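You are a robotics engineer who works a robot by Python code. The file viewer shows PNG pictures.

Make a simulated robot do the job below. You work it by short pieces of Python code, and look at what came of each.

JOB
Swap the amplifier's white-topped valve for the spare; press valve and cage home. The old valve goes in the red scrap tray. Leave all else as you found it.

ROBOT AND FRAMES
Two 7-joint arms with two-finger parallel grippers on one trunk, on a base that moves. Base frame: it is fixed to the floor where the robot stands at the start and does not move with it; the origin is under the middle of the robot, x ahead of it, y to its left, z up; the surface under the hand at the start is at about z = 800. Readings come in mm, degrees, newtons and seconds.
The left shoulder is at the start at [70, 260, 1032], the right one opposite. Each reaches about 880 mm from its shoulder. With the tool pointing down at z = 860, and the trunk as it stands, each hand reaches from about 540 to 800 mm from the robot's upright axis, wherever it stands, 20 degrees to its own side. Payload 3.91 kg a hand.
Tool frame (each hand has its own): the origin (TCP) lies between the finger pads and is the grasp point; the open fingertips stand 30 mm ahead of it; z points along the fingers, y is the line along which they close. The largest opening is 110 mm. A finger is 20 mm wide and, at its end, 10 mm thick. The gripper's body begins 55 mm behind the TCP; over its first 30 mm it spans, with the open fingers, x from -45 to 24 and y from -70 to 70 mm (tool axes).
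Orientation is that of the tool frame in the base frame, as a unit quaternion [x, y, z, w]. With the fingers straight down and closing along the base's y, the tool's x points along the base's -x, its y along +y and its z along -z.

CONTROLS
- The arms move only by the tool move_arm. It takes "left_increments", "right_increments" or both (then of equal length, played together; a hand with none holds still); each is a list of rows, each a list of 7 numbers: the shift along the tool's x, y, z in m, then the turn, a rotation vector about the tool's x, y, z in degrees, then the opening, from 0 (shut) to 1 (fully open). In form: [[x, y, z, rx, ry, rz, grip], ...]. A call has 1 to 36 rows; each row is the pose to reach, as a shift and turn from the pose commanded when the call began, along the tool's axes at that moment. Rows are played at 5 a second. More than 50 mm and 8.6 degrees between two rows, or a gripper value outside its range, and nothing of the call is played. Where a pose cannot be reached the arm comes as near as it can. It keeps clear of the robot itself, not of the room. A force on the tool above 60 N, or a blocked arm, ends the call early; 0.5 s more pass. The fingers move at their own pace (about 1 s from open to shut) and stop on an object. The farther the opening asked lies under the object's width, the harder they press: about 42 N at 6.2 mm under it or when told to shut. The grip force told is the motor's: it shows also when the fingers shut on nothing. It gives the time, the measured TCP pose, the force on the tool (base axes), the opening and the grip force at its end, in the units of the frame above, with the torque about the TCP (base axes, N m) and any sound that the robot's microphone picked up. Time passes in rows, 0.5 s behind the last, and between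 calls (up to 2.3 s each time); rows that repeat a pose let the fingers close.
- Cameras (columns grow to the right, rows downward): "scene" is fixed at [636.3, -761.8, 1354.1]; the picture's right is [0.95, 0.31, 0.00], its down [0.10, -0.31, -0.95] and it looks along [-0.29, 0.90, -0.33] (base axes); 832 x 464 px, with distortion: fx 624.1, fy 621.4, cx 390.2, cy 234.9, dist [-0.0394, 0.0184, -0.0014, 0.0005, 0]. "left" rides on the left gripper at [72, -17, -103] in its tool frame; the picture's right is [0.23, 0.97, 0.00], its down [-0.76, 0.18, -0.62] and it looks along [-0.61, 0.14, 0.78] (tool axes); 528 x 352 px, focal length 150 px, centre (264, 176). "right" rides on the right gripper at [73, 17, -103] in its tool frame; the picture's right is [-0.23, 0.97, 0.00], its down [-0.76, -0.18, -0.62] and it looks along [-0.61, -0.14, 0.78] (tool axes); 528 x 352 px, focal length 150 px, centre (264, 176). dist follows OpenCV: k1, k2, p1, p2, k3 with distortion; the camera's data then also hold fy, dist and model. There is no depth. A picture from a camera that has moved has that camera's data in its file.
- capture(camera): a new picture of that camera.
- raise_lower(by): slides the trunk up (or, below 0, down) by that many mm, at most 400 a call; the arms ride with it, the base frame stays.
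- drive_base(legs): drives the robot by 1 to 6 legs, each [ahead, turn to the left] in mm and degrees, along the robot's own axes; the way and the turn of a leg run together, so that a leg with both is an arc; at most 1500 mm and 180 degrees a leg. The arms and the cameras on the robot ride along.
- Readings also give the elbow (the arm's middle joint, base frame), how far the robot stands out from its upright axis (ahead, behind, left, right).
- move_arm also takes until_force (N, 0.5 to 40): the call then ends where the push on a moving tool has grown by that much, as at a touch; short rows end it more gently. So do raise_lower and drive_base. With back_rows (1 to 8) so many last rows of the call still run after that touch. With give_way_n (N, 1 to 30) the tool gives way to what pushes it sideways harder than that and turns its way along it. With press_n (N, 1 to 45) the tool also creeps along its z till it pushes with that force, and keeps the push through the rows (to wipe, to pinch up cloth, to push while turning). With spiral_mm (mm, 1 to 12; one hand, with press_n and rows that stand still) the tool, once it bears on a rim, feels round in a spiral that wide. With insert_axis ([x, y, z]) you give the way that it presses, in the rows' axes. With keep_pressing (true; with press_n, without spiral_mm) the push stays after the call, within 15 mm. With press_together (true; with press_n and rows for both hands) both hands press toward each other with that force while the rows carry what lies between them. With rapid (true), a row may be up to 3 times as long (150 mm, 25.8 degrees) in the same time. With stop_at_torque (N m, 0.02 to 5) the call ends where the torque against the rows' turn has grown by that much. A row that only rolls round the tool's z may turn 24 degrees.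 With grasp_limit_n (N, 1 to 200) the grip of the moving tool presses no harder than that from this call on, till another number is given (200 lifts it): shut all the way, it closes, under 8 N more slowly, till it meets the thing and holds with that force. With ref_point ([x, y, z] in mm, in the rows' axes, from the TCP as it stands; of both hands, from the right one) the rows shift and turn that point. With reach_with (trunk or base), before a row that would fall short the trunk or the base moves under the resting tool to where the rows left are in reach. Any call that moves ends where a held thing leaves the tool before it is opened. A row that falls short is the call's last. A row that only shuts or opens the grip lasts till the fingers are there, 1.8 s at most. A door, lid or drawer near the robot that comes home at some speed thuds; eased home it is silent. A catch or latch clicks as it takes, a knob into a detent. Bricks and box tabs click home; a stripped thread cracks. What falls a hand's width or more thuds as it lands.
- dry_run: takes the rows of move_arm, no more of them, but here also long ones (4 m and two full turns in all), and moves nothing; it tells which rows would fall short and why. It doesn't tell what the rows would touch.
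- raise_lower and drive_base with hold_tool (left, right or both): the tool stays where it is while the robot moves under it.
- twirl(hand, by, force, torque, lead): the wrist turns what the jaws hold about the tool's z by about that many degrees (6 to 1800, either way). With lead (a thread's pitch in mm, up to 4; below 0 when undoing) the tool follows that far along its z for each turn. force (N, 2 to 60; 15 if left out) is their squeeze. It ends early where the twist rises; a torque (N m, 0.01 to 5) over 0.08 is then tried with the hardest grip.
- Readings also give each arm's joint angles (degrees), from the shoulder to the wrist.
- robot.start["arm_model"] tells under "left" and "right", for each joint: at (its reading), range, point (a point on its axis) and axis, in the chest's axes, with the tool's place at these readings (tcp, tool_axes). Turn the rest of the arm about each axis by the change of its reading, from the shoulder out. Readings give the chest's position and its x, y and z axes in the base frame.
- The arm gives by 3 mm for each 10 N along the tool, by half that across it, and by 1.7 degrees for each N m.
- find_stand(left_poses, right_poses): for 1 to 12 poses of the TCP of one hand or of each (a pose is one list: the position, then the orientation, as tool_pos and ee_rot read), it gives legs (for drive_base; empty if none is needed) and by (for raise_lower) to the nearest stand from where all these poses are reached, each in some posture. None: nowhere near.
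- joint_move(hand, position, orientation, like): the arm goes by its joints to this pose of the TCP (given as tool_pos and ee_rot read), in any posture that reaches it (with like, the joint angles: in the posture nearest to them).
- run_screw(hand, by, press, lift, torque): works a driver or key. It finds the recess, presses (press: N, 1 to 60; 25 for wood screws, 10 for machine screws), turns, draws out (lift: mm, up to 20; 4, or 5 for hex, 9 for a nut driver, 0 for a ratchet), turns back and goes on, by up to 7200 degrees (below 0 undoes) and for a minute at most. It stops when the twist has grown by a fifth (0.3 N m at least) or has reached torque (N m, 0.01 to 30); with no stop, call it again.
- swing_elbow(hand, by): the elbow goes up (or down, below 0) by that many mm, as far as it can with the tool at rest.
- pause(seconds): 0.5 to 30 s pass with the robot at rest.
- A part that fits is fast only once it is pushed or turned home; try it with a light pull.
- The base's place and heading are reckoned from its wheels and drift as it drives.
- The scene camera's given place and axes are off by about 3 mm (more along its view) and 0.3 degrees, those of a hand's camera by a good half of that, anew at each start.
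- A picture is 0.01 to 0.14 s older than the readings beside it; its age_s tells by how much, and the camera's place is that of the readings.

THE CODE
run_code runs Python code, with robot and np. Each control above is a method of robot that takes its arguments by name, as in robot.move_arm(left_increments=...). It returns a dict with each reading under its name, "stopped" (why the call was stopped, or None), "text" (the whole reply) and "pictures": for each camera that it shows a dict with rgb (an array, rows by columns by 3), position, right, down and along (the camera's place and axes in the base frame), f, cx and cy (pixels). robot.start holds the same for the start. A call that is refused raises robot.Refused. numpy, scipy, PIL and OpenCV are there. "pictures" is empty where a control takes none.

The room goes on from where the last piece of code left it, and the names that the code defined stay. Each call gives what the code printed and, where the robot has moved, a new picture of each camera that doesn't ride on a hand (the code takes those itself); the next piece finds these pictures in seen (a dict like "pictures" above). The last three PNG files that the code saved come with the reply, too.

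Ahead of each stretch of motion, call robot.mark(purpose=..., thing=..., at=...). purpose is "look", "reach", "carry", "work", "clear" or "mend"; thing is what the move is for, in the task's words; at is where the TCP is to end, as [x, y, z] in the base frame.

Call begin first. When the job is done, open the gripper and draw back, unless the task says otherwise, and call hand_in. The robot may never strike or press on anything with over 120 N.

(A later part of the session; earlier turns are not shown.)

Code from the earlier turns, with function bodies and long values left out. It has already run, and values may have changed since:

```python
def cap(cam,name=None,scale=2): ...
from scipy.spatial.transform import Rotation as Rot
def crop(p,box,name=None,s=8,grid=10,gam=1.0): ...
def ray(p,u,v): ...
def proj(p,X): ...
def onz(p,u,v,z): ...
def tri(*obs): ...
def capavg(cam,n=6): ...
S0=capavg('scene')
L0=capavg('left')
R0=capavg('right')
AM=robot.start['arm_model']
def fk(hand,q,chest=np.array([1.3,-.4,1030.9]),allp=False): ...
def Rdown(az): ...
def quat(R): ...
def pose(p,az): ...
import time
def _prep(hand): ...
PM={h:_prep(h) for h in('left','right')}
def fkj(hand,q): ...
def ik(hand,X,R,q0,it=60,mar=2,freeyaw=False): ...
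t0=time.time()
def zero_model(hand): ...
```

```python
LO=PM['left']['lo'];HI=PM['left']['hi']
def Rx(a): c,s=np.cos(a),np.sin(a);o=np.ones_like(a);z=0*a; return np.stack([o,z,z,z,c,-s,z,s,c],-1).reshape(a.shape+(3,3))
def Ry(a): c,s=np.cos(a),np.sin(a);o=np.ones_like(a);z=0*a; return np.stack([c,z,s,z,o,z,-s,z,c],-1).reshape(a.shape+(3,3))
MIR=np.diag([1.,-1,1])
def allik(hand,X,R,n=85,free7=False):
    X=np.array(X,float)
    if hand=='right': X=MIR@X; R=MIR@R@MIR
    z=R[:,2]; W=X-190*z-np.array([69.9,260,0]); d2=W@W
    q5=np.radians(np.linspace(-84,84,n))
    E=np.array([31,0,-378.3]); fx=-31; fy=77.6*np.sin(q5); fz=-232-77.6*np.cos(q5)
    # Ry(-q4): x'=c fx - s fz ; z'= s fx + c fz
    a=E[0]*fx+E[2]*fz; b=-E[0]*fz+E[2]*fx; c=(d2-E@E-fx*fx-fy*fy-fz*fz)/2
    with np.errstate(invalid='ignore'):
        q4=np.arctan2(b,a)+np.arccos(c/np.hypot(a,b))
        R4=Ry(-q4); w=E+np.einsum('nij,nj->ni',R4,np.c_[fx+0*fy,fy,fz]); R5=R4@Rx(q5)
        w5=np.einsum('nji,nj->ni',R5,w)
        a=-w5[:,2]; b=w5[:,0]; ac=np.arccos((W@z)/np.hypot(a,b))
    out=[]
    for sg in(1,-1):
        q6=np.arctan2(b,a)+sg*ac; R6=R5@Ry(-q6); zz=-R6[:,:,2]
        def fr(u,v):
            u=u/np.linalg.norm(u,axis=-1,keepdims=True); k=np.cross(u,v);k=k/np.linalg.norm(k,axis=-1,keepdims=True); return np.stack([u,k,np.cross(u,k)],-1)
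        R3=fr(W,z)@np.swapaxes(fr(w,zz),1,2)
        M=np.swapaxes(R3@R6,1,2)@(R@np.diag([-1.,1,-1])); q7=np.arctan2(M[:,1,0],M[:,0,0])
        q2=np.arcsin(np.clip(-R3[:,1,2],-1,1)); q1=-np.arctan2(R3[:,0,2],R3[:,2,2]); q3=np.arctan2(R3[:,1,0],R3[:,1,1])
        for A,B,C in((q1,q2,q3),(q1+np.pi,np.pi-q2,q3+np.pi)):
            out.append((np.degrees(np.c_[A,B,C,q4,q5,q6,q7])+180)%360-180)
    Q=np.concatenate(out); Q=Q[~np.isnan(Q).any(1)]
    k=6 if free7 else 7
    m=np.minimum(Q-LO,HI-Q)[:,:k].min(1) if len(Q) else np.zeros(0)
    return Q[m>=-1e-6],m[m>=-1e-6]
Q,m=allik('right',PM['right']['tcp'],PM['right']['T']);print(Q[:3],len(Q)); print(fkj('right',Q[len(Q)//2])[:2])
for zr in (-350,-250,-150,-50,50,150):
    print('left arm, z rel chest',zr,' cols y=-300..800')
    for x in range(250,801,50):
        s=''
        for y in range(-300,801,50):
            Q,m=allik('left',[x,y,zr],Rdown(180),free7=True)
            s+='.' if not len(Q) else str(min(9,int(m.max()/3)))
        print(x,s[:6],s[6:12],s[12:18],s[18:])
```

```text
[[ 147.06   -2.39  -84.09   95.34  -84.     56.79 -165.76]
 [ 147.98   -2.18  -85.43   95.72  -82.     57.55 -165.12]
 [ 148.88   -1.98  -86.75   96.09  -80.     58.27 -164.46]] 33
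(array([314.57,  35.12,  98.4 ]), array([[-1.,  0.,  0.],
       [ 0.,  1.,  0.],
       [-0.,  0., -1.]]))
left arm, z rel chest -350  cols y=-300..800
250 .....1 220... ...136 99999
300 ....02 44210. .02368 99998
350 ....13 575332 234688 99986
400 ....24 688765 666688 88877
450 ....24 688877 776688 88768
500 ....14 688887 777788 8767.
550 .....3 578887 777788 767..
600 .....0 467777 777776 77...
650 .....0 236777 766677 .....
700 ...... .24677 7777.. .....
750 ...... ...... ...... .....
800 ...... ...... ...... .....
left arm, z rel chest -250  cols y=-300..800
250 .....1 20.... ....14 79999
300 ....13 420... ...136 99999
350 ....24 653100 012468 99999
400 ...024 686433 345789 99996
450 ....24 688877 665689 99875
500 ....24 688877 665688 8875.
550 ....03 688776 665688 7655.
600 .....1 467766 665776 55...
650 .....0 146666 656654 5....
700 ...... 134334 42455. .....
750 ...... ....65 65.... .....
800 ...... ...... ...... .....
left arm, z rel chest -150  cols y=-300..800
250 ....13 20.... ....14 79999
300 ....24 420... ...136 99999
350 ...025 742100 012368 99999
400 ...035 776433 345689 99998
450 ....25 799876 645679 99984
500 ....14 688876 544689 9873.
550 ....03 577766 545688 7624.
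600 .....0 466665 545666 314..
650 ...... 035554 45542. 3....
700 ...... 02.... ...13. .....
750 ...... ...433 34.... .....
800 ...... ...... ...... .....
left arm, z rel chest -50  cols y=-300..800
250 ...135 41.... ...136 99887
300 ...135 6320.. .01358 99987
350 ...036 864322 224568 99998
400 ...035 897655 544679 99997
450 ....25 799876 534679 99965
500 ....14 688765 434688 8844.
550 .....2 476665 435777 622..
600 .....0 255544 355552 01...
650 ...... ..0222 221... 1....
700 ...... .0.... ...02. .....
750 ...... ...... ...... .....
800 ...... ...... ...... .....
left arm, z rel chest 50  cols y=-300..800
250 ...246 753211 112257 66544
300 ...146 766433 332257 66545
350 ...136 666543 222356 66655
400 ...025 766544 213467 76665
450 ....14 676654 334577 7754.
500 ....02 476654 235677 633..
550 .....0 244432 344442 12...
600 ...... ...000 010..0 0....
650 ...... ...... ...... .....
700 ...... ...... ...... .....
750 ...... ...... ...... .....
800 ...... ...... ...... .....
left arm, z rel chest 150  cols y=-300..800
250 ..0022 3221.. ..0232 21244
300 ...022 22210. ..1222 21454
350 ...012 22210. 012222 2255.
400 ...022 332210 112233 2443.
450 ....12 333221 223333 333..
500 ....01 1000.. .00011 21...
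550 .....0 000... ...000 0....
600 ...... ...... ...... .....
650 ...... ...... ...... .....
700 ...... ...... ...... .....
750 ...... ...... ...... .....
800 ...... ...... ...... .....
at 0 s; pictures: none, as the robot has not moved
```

```python
crop(R0,(100,0,300,130),'a.png',7,gam=.7)
for z in (50,150,250,350):
    print(z,[ (onz(R0,u,v,z)[:2].round(0), round(np.hypot(*onz(R0,u,v,z)[:2]))) for u,v in((180.5,0),(185,18),(198.5,39))])
def ony(p,u,v,y):
    o,d=ray(p,u,v); return o+d*(y-o[1])/d[1]
print('chest',ony(S0,165,408,-180),ony(S0,155,226,-180),ony(S0,283,305,180),ony(S0,275,165,180))
def torob(P,st):
    x,y,h,cz=st; Rz=Rot.from_euler('z',-h,degrees=True).as_matrix(); return Rz@(np.array(P,float)-[x,y,cz]),Rz
def marg(hand,P,R,st,free7=True):
    X,Rz=torob(P,st); Q,m=allik(hand,X,Rz@R,n=43,free7=free7)
    return (-1,None) if not len(Q) else (m.max(),Q[m.argmax()])
def Rtilt(az,t): # camera side at az+180 ; tool leans forward along az by t
    a=np.radians(az); return Rot.from_rotvec(np.radians(t)*np.array([np.sin(a),-np.cos(a),0])).as_matrix()@Rdown(az+180)
for vh,ch in(('right','left'),('left','right')):
    res=[]
    for x in (0,-75,-150):
      for y in range(-100,501,100):
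        for h in range(-40,61,10):
          for cz in(1000,1100):
            st=(x,y,h,cz)
            ms=[]
            for hd,P,R in((ch,(310,243,975),Rdown(0)),(vh,(609,-106,860),Rdown(0)),(vh,(315,183,905),Rdown(0)),(ch,(310,243,1085),Rdown(0)),(vh,(315,183,1020),Rdown(0))):
                ms.append(marg(hd,P,R,st)[0])
                if ms[-1]<0:break
            if ms[-1]<0: continue
            ms.append(max(marg(vh,(505,555,860),Rtilt(a,t),st)[0] for a,t in((0,0),(h,45),(h+30,45))))
            res.append((min(ms),st,np.round(ms)))
    res.sort(key=lambda r:-r[0]); print(vh)
    for r in res[:12]:print(r)
    for r in res:
        if r[1][1]==0 and r[0]>0: print('  y=0',r)
```

```text
50 [(array([ -76., -316.]), 325), (array([ -12., -329.]), 329), (array([  82., -299.]), 310)]
150 [(array([ -49., -285.]), 289), (array([  10., -297.]), 297), (array([  96., -270.]), 286)]
250 [(array([ -22., -254.]), 255), (array([  31., -265.]), 266), (array([ 110., -240.]), 264)]
350 [(array([   5., -223.]), 223), (array([  53., -232.]), 238), (array([ 123., -210.]), 243)]
chest [ 132.45 -180.    862.66] [ 155.97 -180.   1123.13] [124.55 180.   851.56] [ 126.    180.   1118.19]
right
(np.float64(15.58739199374557), (0, 0, 40, 1000), array([23., 22., 17., 17., 23., 16.]))
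(np.float64(13.886179377149631), (0, 0, 40, 1100), array([21., 24., 14., 23., 18., 16.]))
(np.float64(12.27777833000411), (-75, 0, 40, 1100), array([14., 27., 20., 13., 23., 12.]))
(np.float64(11.447625049550453), (-75, 100, 30, 1000), array([15., 26., 14., 11., 20., 17.]))
(np.float64(11.21833241266529), (-75, 100, 30, 1100), array([14., 27., 11., 15., 15., 17.]))
(np.float64(8.935030567107162), (0, -100, 50, 1000), array([19., 21., 28., 14., 23.,  9.]))
(np.float64(8.634754482564858), (-75, 200, 20, 1000), array([12., 24.,  9., 10., 20., 17.]))
(np.float64(8.491014835555433), (-75, 0, 40, 1000), array([14., 26., 23.,  8., 21., 13.]))
(np.float64(7.527288641200073), (0, 0, 50, 1000), array([13., 18.,  8., 11., 18., 35.]))
(np.float64(7.171425155176195), (0, -100, 60, 1100), array([ 9., 16., 15.,  7., 19., 34.]))
(np.float64(6.702124313338686), (0, 100, 30, 1000), array([22., 22.,  7., 17., 18., 16.]))
(np.float64(6.533585288831063), (0, -100, 50, 1100), array([20., 21., 26., 19., 29.,  7.]))
  y=0 (np.float64(15.58739199374557), (0, 0, 40, 1000), array([23., 22., 17., 17., 23., 16.]))
  y=0 (np.float64(13.886179377149631), (0, 0, 40, 1100), array([21., 24., 14., 23., 18., 16.]))
  y=0 (np.float64(12.27777833000411), (-75, 0, 40, 1100), array([14., 27., 20., 13., 23., 12.]))
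  y=0 (np.float64(8.491014835555433), (-75, 0, 40, 1000), array([14., 26., 23.,  8., 21., 13.]))
  y=0 (np.float64(7.527288641200073), (0, 0, 50, 1000), array([13., 18.,  8., 11., 18., 35.]))
  y=0 (np.float64(4.693622174930908), (0, 0, 50, 1100), array([12., 18.,  5., 13.,  8., 36.]))
  y=0 (np.float64(1.0407060339011025), (-75, 0, 50, 1100), array([ 2., 32., 10.,  1., 13., 36.]))
left
(np.float64(3.489009348552827), (0, 300, -40, 1000), array([ 3., 10.,  4.,  6., 15.,  5.]))
at 0 s; pictures: a.png
```

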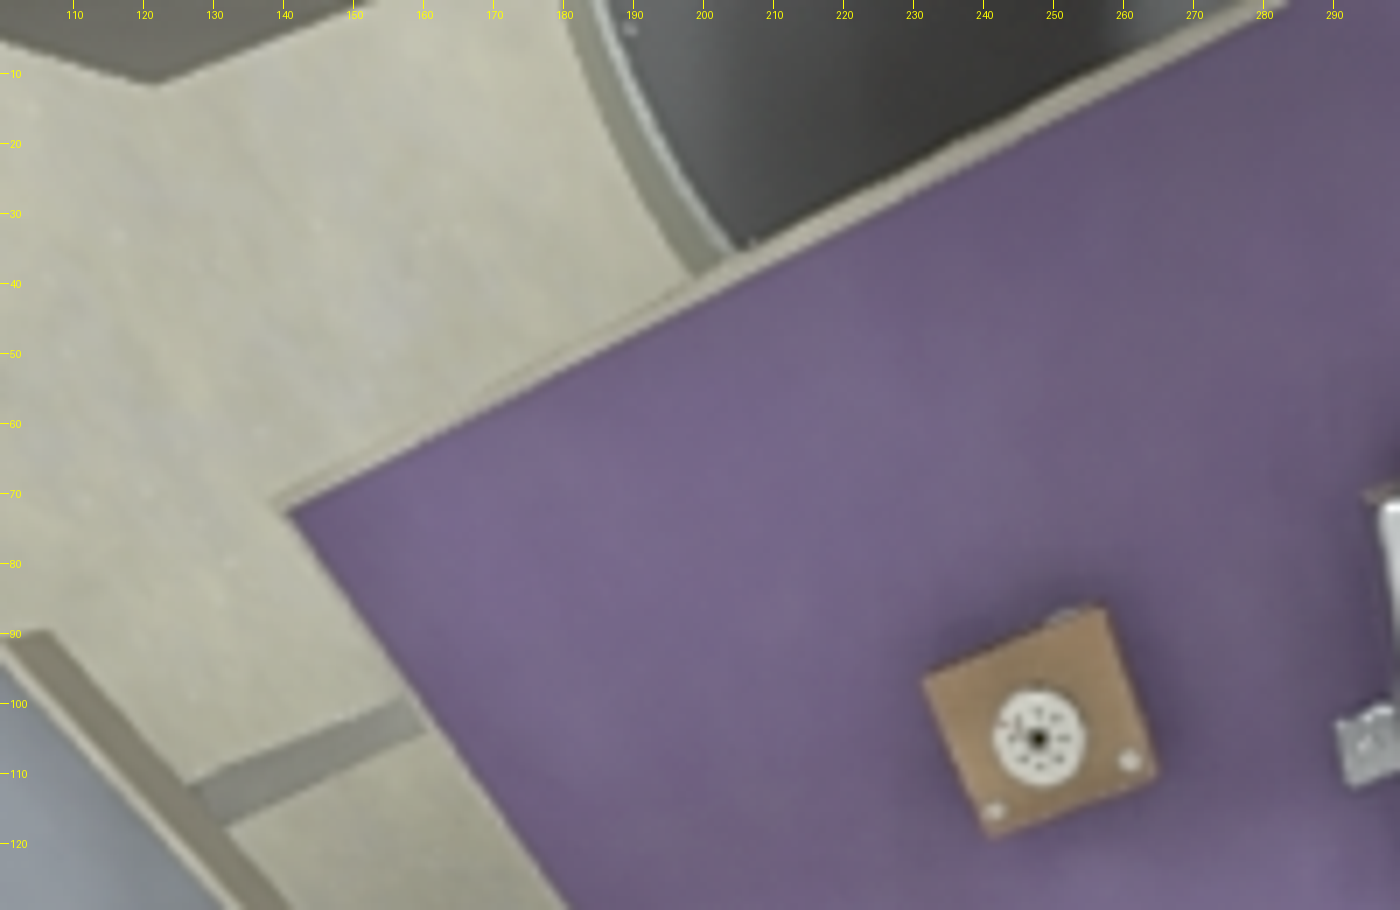

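```python
print('column',ony(S0,191,462,60),ony(S0,141,462,-60),ony(S0,62,462,-60))
st=(0,-3,41,1071)
def show(hand,P,R,st,n=22):
    X,Rz=torob(P,st); Q,m=allik(hand,X,Rz@R,n=n,free7=True)
    print(hand,P,'rob',X.round())
    for q,mm in zip(Q,m): print('   ',q.round(),round(mm),'elbow',fkj(hand,q)[3][3].round())
show('left',(310,243,975),Rdown(96),st)
show('left',(310,243,1085),Rdown(96),st)
show('left',(50,500,1100),Rdown(136),st)
show('right',(315,183,900),Rdown(276),st)
show('right',(315,183,1020),Rdown(276),st)
show('right',(609,-106,850),Rdown(276),st)
show('right',(505,555,860),Rtilt(60,45),st)
crop(S0,(280,50,490,230),'a.png',6,gam=.7)
```

```text
column [-32.62  60.   545.44] [-39.15 -60.   636.43] [-222.39  -60.    588.54]
left (310, 243, 975) rob [395. -18. -96.]
    [117.  -1. -87. 107. -84.  26.  75.] 0 elbow [407. 224. 172.]
    [122.  -1. -93. 108. -76.  29.  77.] 8 elbow [393. 225. 196.]
    [126.  -1. -99. 109. -68.  31.  78.] 16 elbow [378. 224. 219.]
    [ 131.   -2. -105.  110.  -60.   33.   80.] 21 elbow [361. 220. 240.]
    [ 135.   -3. -110.  110.  -52.   34.   82.] 20 elbow [344. 213. 259.]
    [ 139.   -4. -116.  111.  -44.   36.   84.] 19 elbow [326. 204. 275.]
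    [ 143.   -6. -121.  111.  -36.   37.   86.] 17 elbow [308. 193. 288.]
    [ 147.   -8. -126.  112.  -28.   38.   88.] 15 elbow [290. 181. 299.]
    [ 150.  -11. -131.  112.  -20.   38.   90.] 12 elbow [272. 166. 308.]
    [ 153.  -14. -136.  112.  -12.   38.   92.] 9 elbow [254. 150. 313.]
    [ 156.  -17. -141.  112.   -4.   39.   94.] 6 elbow [238. 133. 316.]
    [ 158.  -20. -146.  112.    4.   39.   97.] 1 elbow [222. 114. 316.]
left (310, 243, 1085) rob [395. -18.  14.]
    [133.  -1. -89.  97. -84.  43.  65.] 0 elbow [346. 226. 258.]
    [137.  -0. -95.  98. -76.  46.  67.] 8 elbow [329. 227. 275.]
    [ 141.   -0. -101.  100.  -68.   48.   70.] 16 elbow [312. 227. 291.]
    [ 145.   -1. -106.  101.  -60.   50.   73.] 22 elbow [295. 225. 304.]
    [ 148.   -2. -111.  102.  -52.   52.   75.] 21 elbow [278. 221. 315.]
    [ 151.   -3. -116.  102.  -44.   54.   78.] 19 elbow [262. 216. 325.]
    [ 154.   -4. -121.  103.  -36.   55.   81.] 16 elbow [246. 209. 332.]
    [ 157.   -5. -125.  104.  -28.   56.   85.] 13 elbow [231. 200. 339.]
    [ 160.   -7. -130.  104.  -20.   56.   88.] 10 elbow [217. 191. 343.]
    [ 162.   -9. -134.  104.  -12.   57.   91.] 8 elbow [204. 180. 346.]
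    [ 164.  -11. -139.  104.   -4.   57.   94.] 6 elbow [191. 168. 348.]
    [ 166.  -13. -143.  104.    4.   57.   97.] 4 elbow [180. 155. 348.]
left (50, 500, 1100) rob [368. 347.  29.]
    [ 161.   45. -127.  123.  -84.   48.   69.] 0 elbow [179. 511. 264.]
    [ 167.   42. -136.  123.  -76.   49.   69.] 3 elbow [160. 497. 283.]
    [168. -17. 137. 124.  36.  53.  84.] 2 elbow [169. 168. 355.]
    [164. -20. 131. 124.  44.  52.  85.] 3 elbow [188. 150. 344.]
    [-19. 135.  53. 123. -84.  48.  69.] 0 elbow [179. 511. 264.]
    [-13. 138.  44. 123. -76.  49.  69.] 8 elbow [160. 497. 283.]
    [ -9. 142.  35. 123. -68.  50.  70.] 5 elbow [144. 480. 300.]
    [ -6. 146.  28. 124. -60.  51.  71.] 1 elbow [130. 461. 317.]
right (315, 183, 900) rob [ 360.  -66. -171.]
    [106.  10. -87. 130. -84.  16. 157.] 0 elbow [ 432. -293.  108.]
    [112.  10. -93. 130. -76.  16. 157.] 8 elbow [ 422. -293.  139.]
    [ 117.    9. -100.  130.  -68.   17.  157.] 14 elbow [ 409. -290.  168.]
    [ 122.    8. -107.  130.  -60.   17.  157.] 14 elbow [ 395. -282.  195.]
    [ 127.    6. -113.  130.  -52.   17.  157.] 14 elbow [ 378. -271.  221.]
    [ 132.    4. -120.  131.  -44.   17.  158.] 13 elbow [ 361. -257.  244.]
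    [ 137.    1. -126.  131.  -36.   17.  158.] 13 elbow [ 343. -240.  263.]
    [ 141.   -3. -132.  131.  -28.   17.  158.] 13 elbow [ 324. -220.  279.]
    [ 145.   -6. -137.  131.  -20.   17.  158.] 10 elbow [ 304. -198.  292.]
    [ 148.  -10. -143.  131.  -12.   17.  158.] 4 elbow [ 285. -174.  300.]
right (315, 183, 1020) rob [360. -66. -51.]
    [122.  12. -81. 124. -84.  35. 151.] 0 elbow [ 385. -311.  205.]
    [127.  13. -88. 124. -76.  36. 151.] 8 elbow [ 367. -314.  230.]
    [133.  13. -95. 124. -68.  37. 152.] 16 elbow [ 348. -314.  253.]
    [ 138.   12. -102.  125.  -60.   37.  153.] 19 elbow [ 327. -310.  274.]
    [ 143.   11. -109.  125.  -52.   38.  153.] 19 elbow [ 306. -303.  294.]
    [ 147.    9. -115.  125.  -44.   38.  154.] 19 elbow [ 284. -293.  312.]
    [ 152.    7. -121.  125.  -36.   39.  155.] 18 elbow [ 263. -280.  326.]
    [ 156.    4. -128.  125.  -28.   39.  156.] 14 elbow [ 242. -264.  339.]
    [ 160.    1. -133.  125.  -20.   39.  157.] 10 elbow [ 221. -245.  348.]
    [ 163.   -2. -139.  125.  -12.   40.  157.] 7 elbow [ 202. -224.  354.]
    [ 166.   -6. -144.  125.   -4.   40.  158.] 3 elbow [ 184. -202.  357.]
right (609, -106, 850) rob [ 392. -477. -221.]
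    [ 124.   72. -123.  120.  -84.    8.   81.] 0 elbow [ 199. -611.   65.]
    [ 135.   68. -140.  120.  -76.    9.   81.] 7 elbow [ 199. -604.   96.]
    [139.  16. 146. 122.  12.  15.  93.] 1 elbow [ 325. -378.  255.]
    [136.  11. 141. 122.  20.  15.  94.] 6 elbow [ 343. -355.  247.]
    [132.   8. 135. 122.  28.  15.  95.] 12 elbow [ 359. -333.  235.]
    [129.   4. 130. 122.  36.  14.  96.] 17 elbow [ 376. -313.  219.]
    [125.   1. 124. 122.  44.  13.  97.] 22 elbow [ 391. -295.  200.]
    [120.  -1. 118. 122.  52.  13.  98.] 22 elbow [ 405. -279.  177.]
    [115.  -3. 112. 121.  60.  12.  99.] 20 elbow [ 418. -267.  152.]
    [110.  -5. 105. 121.  68.  11. 100.] 16 elbow [ 428. -257.  125.]
    [105.  -6.  99. 120.  76.   9. 101.] 8 elbow [ 437. -251.   96.]
    [100.  -7.  92. 120.  84.   8. 101.] 0 elbow [ 444. -248.   65.]
    [-56. 108.  57. 120. -84.   8.  81.] 0 elbow [ 199. -611.   65.]
    [-45. 112.  40. 120. -76.   9.  81.] 8 elbow [ 199. -604.   96.]
    [-38. 116.  27. 121. -68.  11.  82.] 16 elbow [ 201. -594.  125.]
    [-33. 121.  17. 121. -60.  12.  83.] 23 elbow [ 206. -580.  152.]
    [-31. 126.   9. 122. -52.  13.  84.] 21 elbow [ 213. -564.  177.]
    [-30. 131.   3. 122. -44.  13.  85.] 16 elbow [ 222. -545.  200.]
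    [-30. 136.  -3. 122. -36.  14.  86.] 11 elbow [ 233. -524.  219.]
    [-31. 141.  -9. 122. -28.  15.  87.] 6 elbow [ 246. -502.  235.]
    [-32. 146. -14. 122. -20.  15.  88.] 1 elbow [ 260. -478.  247.]
right (505, 555, 860) rob [ 747.   90. -211.]
    [  96.  -12. -112.   49.  -44.  -13.  135.] 11 elbow [ 434. -157.   28.]
    [ 102.  -15. -129.   52.  -36.   -4.  150.] 8 elbow [ 425. -140.   56.]
    [ 106.  -19. -142.   54.  -28.    1.  162.] 4 elbow [ 416. -122.   74.]
    [ 71. -10. -49.  49. -44. -56.  77.] 13 elbow [ 425. -173. -103.]
    [ 65. -12. -40.  52. -36. -63.  62.] 11 elbow [ 413. -165. -130.]
    [ 62. -13. -35.  54. -28. -67.  50.] 10 elbow [ 403. -156. -148.]
    [ 60. -15. -32.  56. -20. -69.  40.] 8 elbow [ 395. -146. -160.]
    [ 58. -17. -29.  57. -12. -70.  30.] 6 elbow [ 387. -136. -168.]
    [ 56. -19. -27.  57.  -4. -71.  21.] 4 elbow [ 380. -126. -173.]
    [ 55. -21. -25.  57.   4. -71.  11.] 2 elbow [ 373. -115. -176.]
    [ 55. -23. -23.  57.  12. -70.   2.] 0 elbow [ 367. -103. -176.]
at 0 s; pictures: a.png
```

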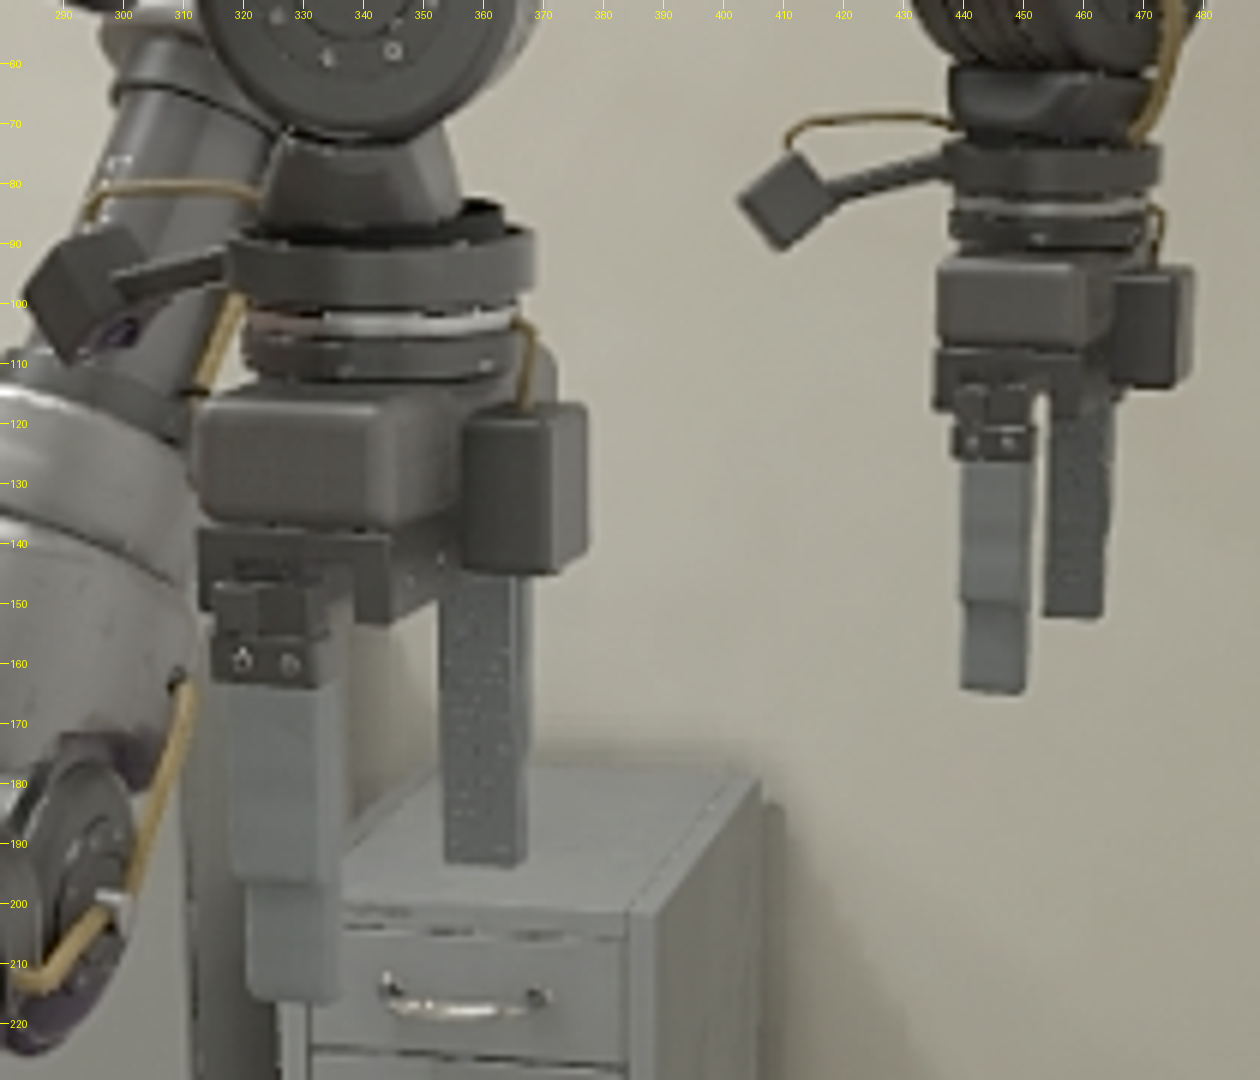

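```python
from scipy.spatial.transform import Slerp
def state():
    return robot.capture(camera='scene')
def cur(hand,r=None):
    r=r or LAST
    return np.array(r[hand+'_tool_pos'],float),Rot.from_quat(r[hand+'_ee_rot']).as_matrix()
LAST=robot.start
def torows(P0,R0_,poses):
    return [list(map(float,np.r_[R0_.T@(np.array(P)-P0)/1000,np.degrees(Rot.from_matrix(R0_.T@R).as_rotvec()),g])) for P,R,g in poses]
st=(0,-3,40,40)   # x,y,heading,trunk rise
def rb(P,R,g=.5):
    X,Rz=torob(P,st); return X+[0,-3,0],Rz@R,g
def dry(hand,poses):
    r=robot.dry_run(**{hand+'_increments':torows(*cur(hand),poses)}); print(hand,r['text'])
    return r
dry('left',[rb((200,500,1100),Rdown(160)),rb((310,243,1085),Rdown(96)),rb((310,243,975),Rdown(96)),rb((310,243,1085),Rdown(96)),rb((200,490,1050),Rdown(116))])
dry('right',[rb((400,-20,1100),Rdown(190)),rb((315,183,1020),Rdown(170)),rb((315,183,900),Rdown(170)),rb((315,183,1020),Rdown(170)),rb((420,350,1020),Rdown(110)),rb((505,555,950),Rtilt(65,45)@np.diag([-1,-1,1])),rb((505,555,845),Rtilt(65,45)@np.diag([-1,-1,1])),rb((490,500,950),Rtilt(65,45)@np.diag([-1,-1,1])),rb((550,200,1000),Rdown(120)),rb((609,-106,970),Rdown(150)),rb((609,-106,850),Rdown(150)),rb((609,-106,950),Rdown(150)),rb((315,183,1020),Rdown(170)),rb((315,183,900),Rdown(170))])
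print(state().keys())
```

```text
left left hand would fall short: row 1, 2, 3, 4, 5 (row 1: joint 2, 5 at its end (1 is at the shoulder); short by 57.0 mm and 17.0 degrees; another posture of the arm reaches the last pose; with reach_with the robot looks for a place from which the rows are in reach)
right every row is in reach
dict_keys(['stopped', 'text', 'taken', 'pictures'])
at 0 s; pictures: scene
```

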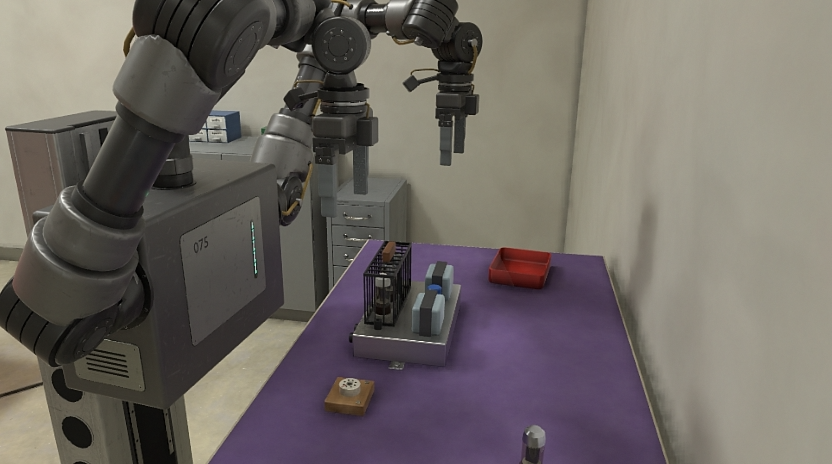

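```python
q0=PM['left']['at']
for q1 in ([141,0,-101,100,-68,48,70],[137,0,-95,98,-76,46,67]):
    for s in np.linspace(0,1,9):
        X,R,J,P=fkj('left',q0+(np.array(q1)-q0)*s); print(round(s,2),X.round(),R[:,2].round(2),P[3].round())
P,R=cur('right'); L=[]
for h in (0,10,20,30,40):
    st=(0,-3,h,40); L.append(rb(P,R))
dry('right',L)
show('right',P,R,(0,-3,40,1071))
```

```text
0.0 [385. 422.  90.] [ 0.  0. -1.] [132. 458. 318.]
0.12 [345. 504.  64.] [ 0.19 -0.3  -0.94] [ 49. 554. 239.]
0.25 [348. 520.   2.] [ 0.29 -0.58 -0.76] [ 32. 617. 123.]
0.38 [395. 467. -45.] [ 0.24 -0.8  -0.55] [ 90. 639.  21.]
0.5 [450. 361. -46.] [ 0.05 -0.9  -0.42] [197. 617. -26.]
0.62 [472. 229. -13.] [-0.19 -0.87 -0.46] [308. 555.   1.]
0.75 [451. 107.  19.] [-0.33 -0.68 -0.65] [378. 463.  89.]
0.88 [414.  21.  25.] [-0.26 -0.37 -0.89] [379. 350. 201.]
1.0 [398. -14.  13.] [ 0.  0. -1.] [313. 230. 290.]
0.0 [385. 422.  90.] [ 0.  0. -1.] [132. 458. 318.]
0.12 [345. 504.  65.] [ 0.18 -0.29 -0.94] [ 51. 554. 239.]
0.25 [346. 523.   3.] [ 0.28 -0.57 -0.77] [ 34. 617. 125.]
0.38 [392. 474. -47.] [ 0.24 -0.79 -0.57] [ 90. 639.  21.]
0.5 [448. 371. -52.] [ 0.05 -0.89 -0.44] [195. 617. -29.]
0.62 [474. 242. -21.] [-0.18 -0.86 -0.47] [307. 556.  -8.]
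0.75 [458. 118.  14.] [-0.32 -0.69 -0.65] [382. 463.  75.]
0.88 [420.  27.  25.] [-0.27 -0.38 -0.88] [390. 350. 184.]
1.0 [397. -17.  16.] [-0.01 -0.01 -1.  ] [330. 229. 275.]
right every row is in reach
right [ 314.2   35.5 1130. ] rob [ 265. -172.   59.]
    [ 140.   30.  -68.  135.  -84.   63. -112.] 0 elbow [ 282. -426.  268.]
    [ 146.   32.  -77.  135.  -76.   62. -112.] 8 elbow [ 253. -434.  283.]
    [ 152.   33.  -87.  135.  -68.   62. -112.] 9 elbow [ 224. -438.  298.]
    [ 159.   32.  -96.  135.  -60.   62. -113.] 9 elbow [ 193. -437.  313.]
    [ 166.   31. -106.  135.  -52.   62. -113.] 4 elbow [ 162. -431.  326.]
at 0 s; pictures: scene
```

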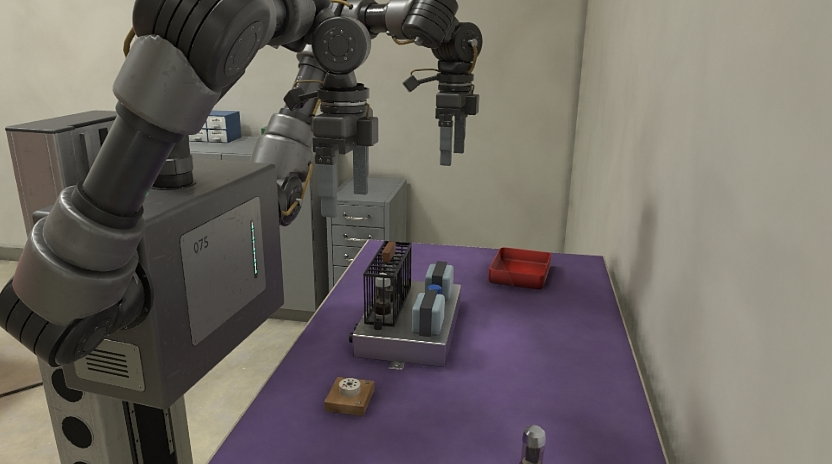

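```python
robot.mark(purpose='reach',thing='cage',at=[310,243,1050])
r=robot.raise_lower(by=40,hold_tool='right'); print(r['stopped'])
r=robot.drive_base(legs=[[0,40]],hold_tool='right'); LAST=r; print(r['text'])
R1=capavg('right'); crop(R1,(220,10,470,150),'b.png',6)
```

```text
None
time_s: 7.7
left_tool_pos: [18.5, 570.8, 1162.0]
left_ee_rot: [-0.346, 0.938, -0.001, 0.001]
left_force: [0.8, -0.1, 0.5]
left_torque: [0.01, 0.0, -0.01]
left_gripper_width: 110.1
left_finger_force: 0.1
left_joint angles: [-5.9, 146.8, 22.2, 103.9, -80.2, 56.8, 124.3]
left_elbow: [-196.2, 433.2, 1390.4]
right_tool_pos: [315.2, 38.5, 1129.6]
right_ee_rot: [-0.004, 1.0, 0.002, 0.001]
right_force: [0.8, -0.2, 0.0]
right_torque: [-0.01, 0.02, -0.02]
right_gripper_width: 109.8
right_finger_force: 0.0
right_joint angles: [140.2, 30.8, -68.3, 135.9, -83.2, 62.9, -111.6]
right_elbow: [493.0, -143.3, 1342.2]
trunk travel left (down, up): [-582.0, 358.0]
robot x, y, heading: [2.2, 4.8, 40.9]
stands out: [439.0, 284.0, 537.0, 503.0]
chest position: [0.6, -0.1, 1071.3]
chest axes: [[0.7607, 0.6491, -0.0001], [-0.6491, 0.7607, 0.0003], [0.0003, -0.0001, 1.0]]
at 8 s; pictures: scene, b.png
```

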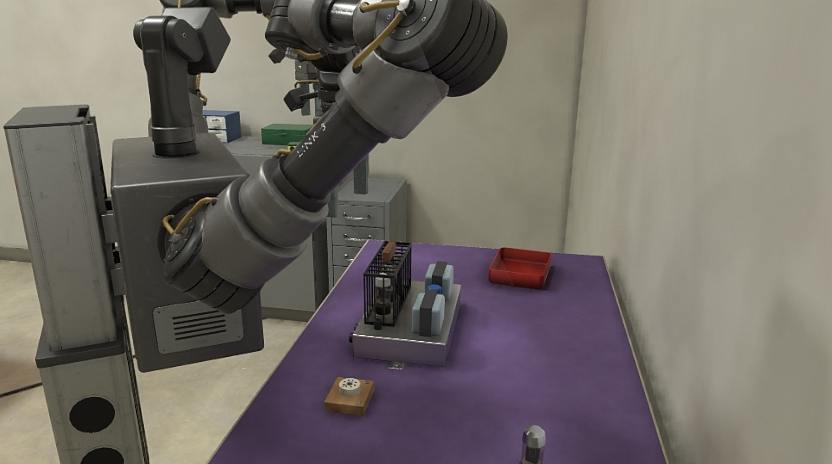

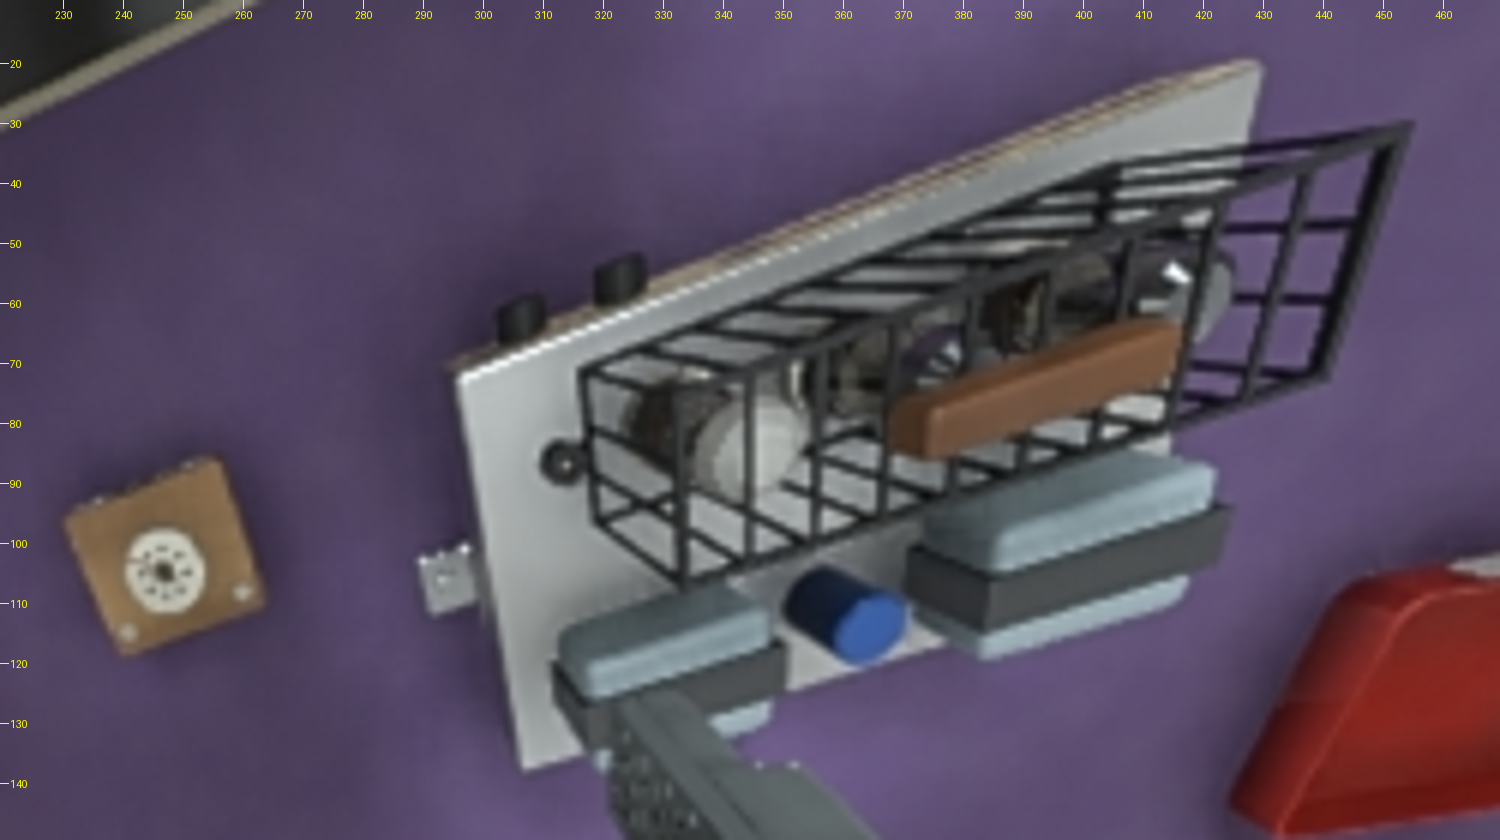

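```python
print(onz(R0,314.5,86.3,867),onz(R1,313.3,86.6,867),onz(R0,247.8,104.7,835),onz(R1,246.7,104.4,835))
robot.mark(purpose='reach',thing='cage',at=[310,243,1045])
r=robot.joint_move(hand='left',position=[310,243,1045],orientation=quat(Rdown(96)),like=[135,0,-100,105,-68,40,74]); LAST=r; print(r['text'])
L1=capavg('left'); crop(L1,(120,0,400,200),'a.png',6)
S1=capavg('scene'); crop(S1,(330,150,480,345),'b.png',6,gam=.8)
```

```text
[316.41 145.47 867.  ] [314.95 146.38 867.  ] [325.4   -6.52 835.  ] [324.09  -5.13 835.  ]
Traceback (most recent call last):
  File "code13", line 4, in <module>
    r=robot.joint_move(hand='left',position=[310,243,1045],orientation=quat(Rdown(96)),like=[135,0,-100,105,-68,40,74]); LAST=r; print(r['text'])
Refused: it found no way there; nothing moved
at 8 s; pictures: scene
```

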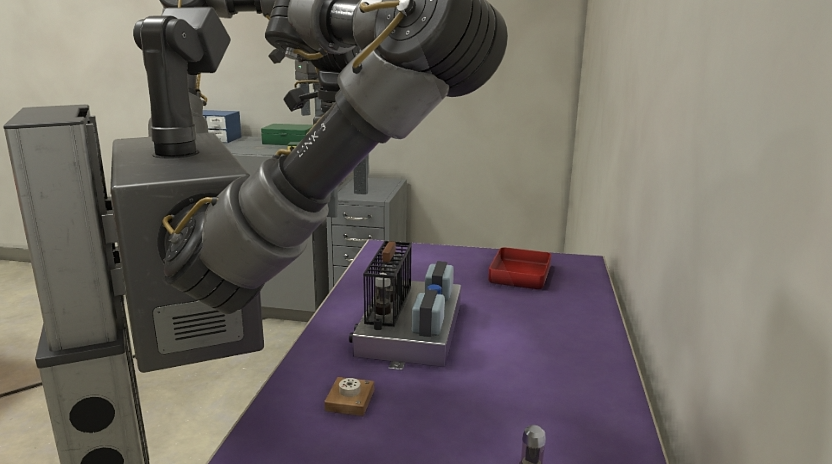

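```python
st=(0.6,0,40.5,1071.3)
q0=np.array(LAST['left_joint angles'])
for P in ((310,243,1045),(310,243,1085),(300,300,1030),(280,340,1040),(260,380,1030),(230,420,1020),(230,420,1060),(200,450,1000),(280,450,1000),(330,350,1030)):
    X,Rz=torob(P,st); Q,m=allik('left',X,Rz@Rdown(96),n=22)
    Q=Q[(Q[:,0]>90)&(Q[:,2]<0)]
    for q1 in Q[1:6:2]:
        T=np.array([fkj('left',q0+(q1-q0)*s)[0] for s in np.linspace(0,1,21)])
        d=(T[-1]-T[0]);d/=np.linalg.norm(d); dev=np.linalg.norm(np.cross(T-T[0],d),axis=1).max()
        print(P,q1.round(),'dip',round(T[-1,2]-T[:,2].min()),'dev',round(dev),'elbow',fkj('left',q1)[3][3].round())
print(fkj('right',LAST['right_joint angles'])[3]); print(fkj('left',[135,0,-100,105,-68,40,74])[3])
```

```text
(310, 243, 1045) [131.   0. -93. 104. -76.  39.  73.] dip 49 dev 162 elbow [356. 231. 248.]
(310, 243, 1045) [ 140.   -0. -104.  105.  -60.   44.   77.] dip 36 dev 151 elbow [321. 228. 283.]
(310, 243, 1045) [ 147.   -2. -115.  107.  -44.   47.   82.] dip 25 dev 142 elbow [286. 216. 309.]
(310, 243, 1085) [137.   0. -95.  99. -76.  46.  68.] dip 69 dev 148 elbow [330. 230. 275.]
(310, 243, 1085) [ 145.   -0. -106.  101.  -60.   50.   74.] dip 58 dev 137 elbow [295. 227. 304.]
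(310, 243, 1085) [ 152.   -2. -116.  103.  -44.   53.   79.] dip 50 dev 130 elbow [262. 218. 325.]
(300, 300, 1030) [129.   7. -97. 106. -76.  37.  67.] dip 51 dev 173 elbow [366. 275. 237.]
(300, 300, 1030) [ 138.    6. -109.  108.  -60.   41.   71.] dip 39 dev 164 elbow [332. 267. 275.]
(300, 300, 1030) [ 146.    3. -121.  109.  -44.   44.   75.] dip 31 dev 156 elbow [297. 250. 304.]
(280, 340, 1040) [ 131.   13. -100.  109.  -76.   38.   63.] dip 59 dev 172 elbow [355. 314. 245.]
(280, 340, 1040) [ 140.   11. -113.  110.  -60.   42.   66.] dip 50 dev 165 elbow [320. 303. 282.]
(280, 340, 1040) [ 148.    7. -125.  111.  -44.   45.   70.] dip 44 dev 158 elbow [286. 282. 311.]
(260, 380, 1030) [ 131.   18. -103.  111.  -76.   37.   59.] dip 59 dev 179 elbow [352. 351. 238.]
(260, 380, 1030) [ 140.   16. -117.  113.  -60.   40.   62.] dip 52 dev 173 elbow [318. 336. 277.]
(260, 380, 1030) [ 148.   11. -130.  114.  -44.   42.   65.] dip 47 dev 168 elbow [286. 311. 308.]
(230, 420, 1020) [ 132.   25. -106.  115.  -76.   35.   54.] dip 58 dev 185 elbow [341. 393. 231.]
(230, 420, 1020) [ 141.   22. -122.  116.  -60.   38.   57.] dip 53 dev 180 elbow [308. 375. 272.]
(230, 420, 1020) [ 149.   16. -135.  117.  -44.   40.   60.] dip 51 dev 176 elbow [279. 345. 306.]
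(230, 420, 1060) [ 138.   24. -109.  111.  -76.   41.   51.] dip 78 dev 174 elbow [317. 385. 259.]
(230, 420, 1060) [ 147.   20. -123.  113.  -60.   45.   54.] dip 75 dev 170 elbow [284. 367. 295.]
(230, 420, 1060) [ 154.   15. -137.  114.  -44.   47.   58.] dip 73 dev 167 elbow [253. 339. 323.]
(200, 450, 1000) [ 131.   31. -109.  119.  -76.   32.   52.] dip 52 dev 192 elbow [332. 431. 216.]
(200, 450, 1000) [ 141.   27. -125.  120.  -60.   34.   54.] dip 49 dev 187 elbow [302. 409. 261.]
(200, 450, 1000) [ 149.   21. -140.  121.  -44.   36.   56.] dip 48 dev 184 elbow [275. 375. 298.]
(280, 450, 1000) [ 128.   20. -111.  102.  -76.   33.   45.] dip 67 dev 206 elbow [366. 363. 214.]
(280, 450, 1000) [ 136.   17. -126.  104.  -60.   38.   49.] dip 63 dev 200 elbow [340. 344. 253.]
(280, 450, 1000) [ 142.   12. -138.  105.  -44.   41.   54.] dip 59 dev 195 elbow [316. 317. 283.]
(330, 350, 1030) [ 130.    7. -105.   96.  -76.   38.   55.] dip 68 dev 191 elbow [368. 276. 235.]
(330, 350, 1030) [ 137.    5. -117.   99.  -60.   43.   60.] dip 59 dev 182 elbow [338. 264. 269.]
(330, 350, 1030) [ 144.    1. -128.  101.  -44.   47.   65.] dip 52 dev 176 elbow [310. 245. 294.]
[[  69.9  -188.      0.  ]
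 [  69.9  -260.3    -0.  ]
 [ 132.3  -318.54   74.88]
 [ 278.47 -429.43  268.35]
 [ 202.51 -208.48  283.33]
 [ 263.24 -175.51  248.34]
 [ 263.43 -175.5   193.34]]
[[ 69.9  187.6    0.1 ]
 [ 69.91 260.     0.13]
 [150.2  260.04  80.38]
 [341.3  229.49 263.82]
 [348.53   0.82 214.04]
 [396.69 -14.32 155.15]
 [397.6  -13.51 100.16]]
at 8 s; pictures: none, as the robot has not moved
```

```python
r=None
for P,like in (((310,243,1075),[151,-2,-116,104,-44,52,79]),((304,290,1055),[149,2,-121,106,-44,48,75]),((280,340,1040),[148,7,-125,111,-44,45,70]),((260,380,1025),[148,11,-130,114,-44,42,65])):
    try:
        robot.mark(purpose='reach',thing='cage',at=list(P))
        r=robot.joint_move(hand='left',position=list(P),orientation=quat(Rdown(96)),like=like); LAST=r; print(P,r['text']); break
    except robot.Refused as e: print(P,e)
if r:
    L1=capavg('left'); crop(L1,(120,0,400,200),'a.png',6)
    S1=capavg('scene'); crop(S1,(330,150,480,345),'b.png',6,gam=.8)
```

```text
(310, 243, 1075) it found no way there; nothing moved
(304, 290, 1055) it found no way there; nothing moved
(280, 340, 1040) it found no way there; nothing moved
(260, 380, 1025) it found no way there; nothing moved
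at 8 s; pictures: scene
```

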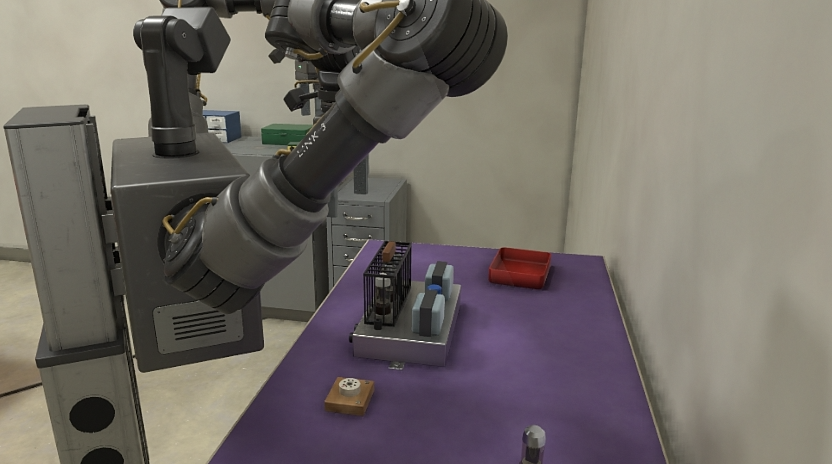

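```python
CH=np.array(LAST['chest position']); CR=np.array(LAST['chest axes']).T
def w(X,R): return CH+CR@X, Rot.from_matrix(CR@R).as_matrix()
q1=np.array([138,0,-100,102,-68,45,72.])
path=[(*w(*fkj('left',q0+(q1-q0)*s)[:2]),.4) for s in np.linspace(0,1,25)[1:]]
dry('left',path+[((310,243,975),Rdown(96),.4)]);
for P,R,g in path[::3]: print(P.round(),R[:,2])
```

```text
left left hand would fall short: row 19, 20, 21, 22, 23, 24, 25 (row 19: joint 2 at its end (1 is at the shoulder); short by 5.0 mm and 1.0 degrees; another posture of the arm reaches the last pose; with reach_with the robot looks for a place from which the rows are in reach)
[ -15.  586. 1159.] [ 0.11 -0.03 -0.99]
[ -76.  614. 1114.] [ 0.43 -0.15 -0.89]
[ -56.  621. 1049.] [ 0.64 -0.31 -0.7 ]
[  33.  600. 1012.] [ 0.68 -0.52 -0.51]
[ 146.  540. 1022.] [ 0.56 -0.71 -0.43]
[ 238.  444. 1056.] [ 0.34 -0.78 -0.52]
[ 288.  338. 1079.] [ 0.13 -0.66 -0.74]
[ 306.  264. 1073.] [ 0.01 -0.32 -0.95]
at 8 s; pictures: scene
```

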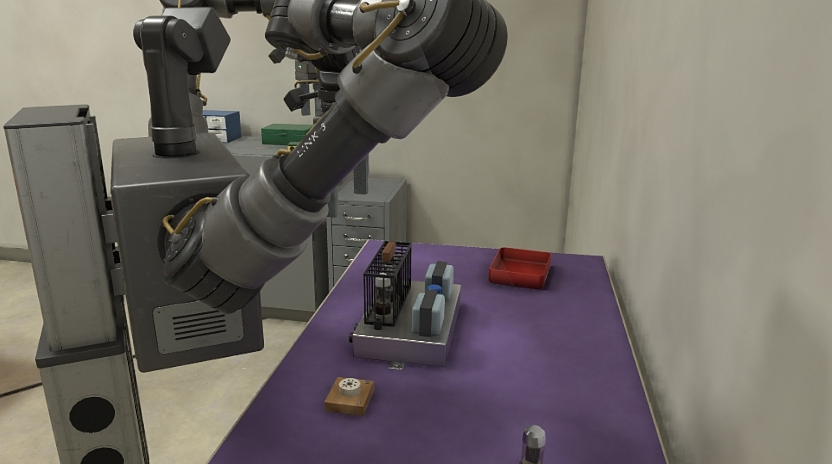

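```python
r=None
def likeq(P,az,q5=-60):
    X,Rz=torob(P,st); Q,m=allik('left',X,Rz@Rdown(az),n=43); Q=Q[(Q[:,0]>80)&(Q[:,2]<0)]
    return Q[np.argmin(abs(Q[:,4]-q5))].round().tolist()
tries=[((310,243,1045),None),((304,290,1045),None),((304,290,1015),-50),((250,410,990),-55),((230,430,960),-60),((210,450,930),-60)]
for P,q5 in tries:
    try:
        robot.mark(purpose='reach',thing='cage',at=list(P))
        kw={} if q5 is None else dict(like=likeq(P,96,q5))
        r=robot.joint_move(hand='left',position=list(P),orientation=quat(Rdown(96)),**kw); LAST=r; print(P,r['text']); break
    except robot.Refused as e: print(P,kw,e)
if r:
    L1=capavg('left'); crop(L1,(120,0,400,200),'a.png',6)
```

```text
(310, 243, 1045) {} it found no way there; nothing moved
(304, 290, 1045) {} it found no way there; nothing moved
(304, 290, 1015) {'like': [140.0, 3.0, -114.0, 109.0, -52.0, 40.0, 75.0]} it found no way there; nothing moved
(250, 410, 990) {'like': [138.0, 18.0, -123.0, 115.0, -56.0, 34.0, 60.0]} it found no way there; nothing moved
(230, 430, 960) {'like': [133.0, 23.0, -122.0, 119.0, -60.0, 29.0, 58.0]} it found no way there; nothing moved
(210, 450, 930) {'like': [131.0, 27.0, -124.0, 122.0, -60.0, 24.0, 56.0]} it found no way there; nothing moved
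at 8 s; pictures: scene
```

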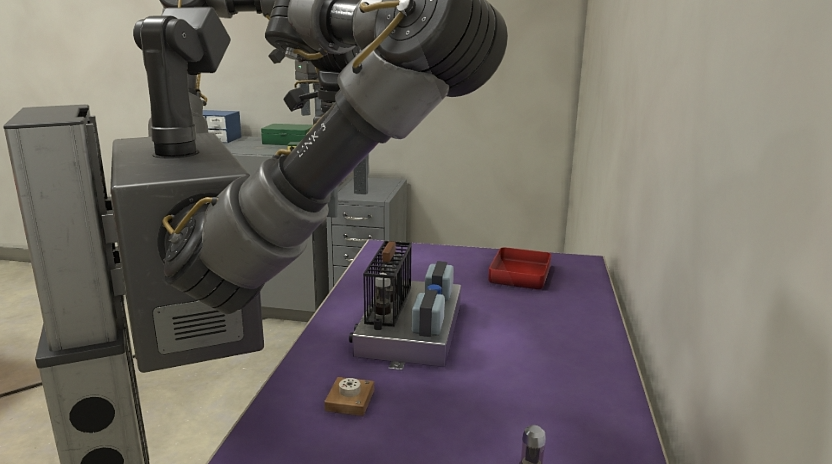

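```python
r=None
for s in (.8,.7,.6,.5):
    q=q0+(q1-q0)*s; P,R=w(*fkj('left',q)[:2])
    try:
        robot.mark(purpose='reach',thing='cage',at=P.round().tolist())
        r=robot.joint_move(hand='left',position=P.tolist(),orientation=quat(R),like=q.tolist()); LAST=r; print(s,P,r['text']); break
    except robot.Refused as e: print(s,P,q,e)
```

```text
0.8 [ 289.97  331.99 1079.23] [109.22  29.36 -75.56 102.38 -70.44  47.36  82.46] it found no way there; nothing moved
0.7 [ 255.42  415.07 1064.67] time_s: 12.1
left_tool_pos: [255.5, 414.8, 1063.5]
left_ee_rot: [0.332, 0.821, -0.346, 0.309]
left_force: [0.7, 0.8, -0.9]
left_torque: [-0.03, -0.02, -0.02]
left_gripper_width: 110.1
left_finger_force: 0.1
left_joint angles: [95.2, 44.1, -64.2, 102.6, -70.7, 48.8, 88.0]
left_elbow: [-53.0, 617.6, 1113.7]
right_tool_pos: [314.8, 38.8, 1129.7]
right_ee_rot: [-0.004, 1.0, 0.001, 0.001]
right_force: [-0.2, 0.5, -1.0]
right_torque: [-0.05, 0.01, -0.02]
right_gripper_width: 109.8
right_finger_force: 0.0
right_joint angles: [140.1, 30.7, -68.2, 135.8, -83.3, 62.9, -111.6]
right_elbow: [493.0, -143.3, 1342.2]
trunk travel left (down, up): [-582.0, 358.0]
robot x, y, heading: [2.2, 4.7, 40.9]
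stands out: [576.0, 284.0, 584.0, 502.0]
chest position: [0.2, 0.3, 1071.3]
chest axes: [[0.761, 0.6488, -0.0001], [-0.6488, 0.761, -0.0002], [-0.0001, 0.0002, 1.0]]
at 12 s; pictures: scene
```

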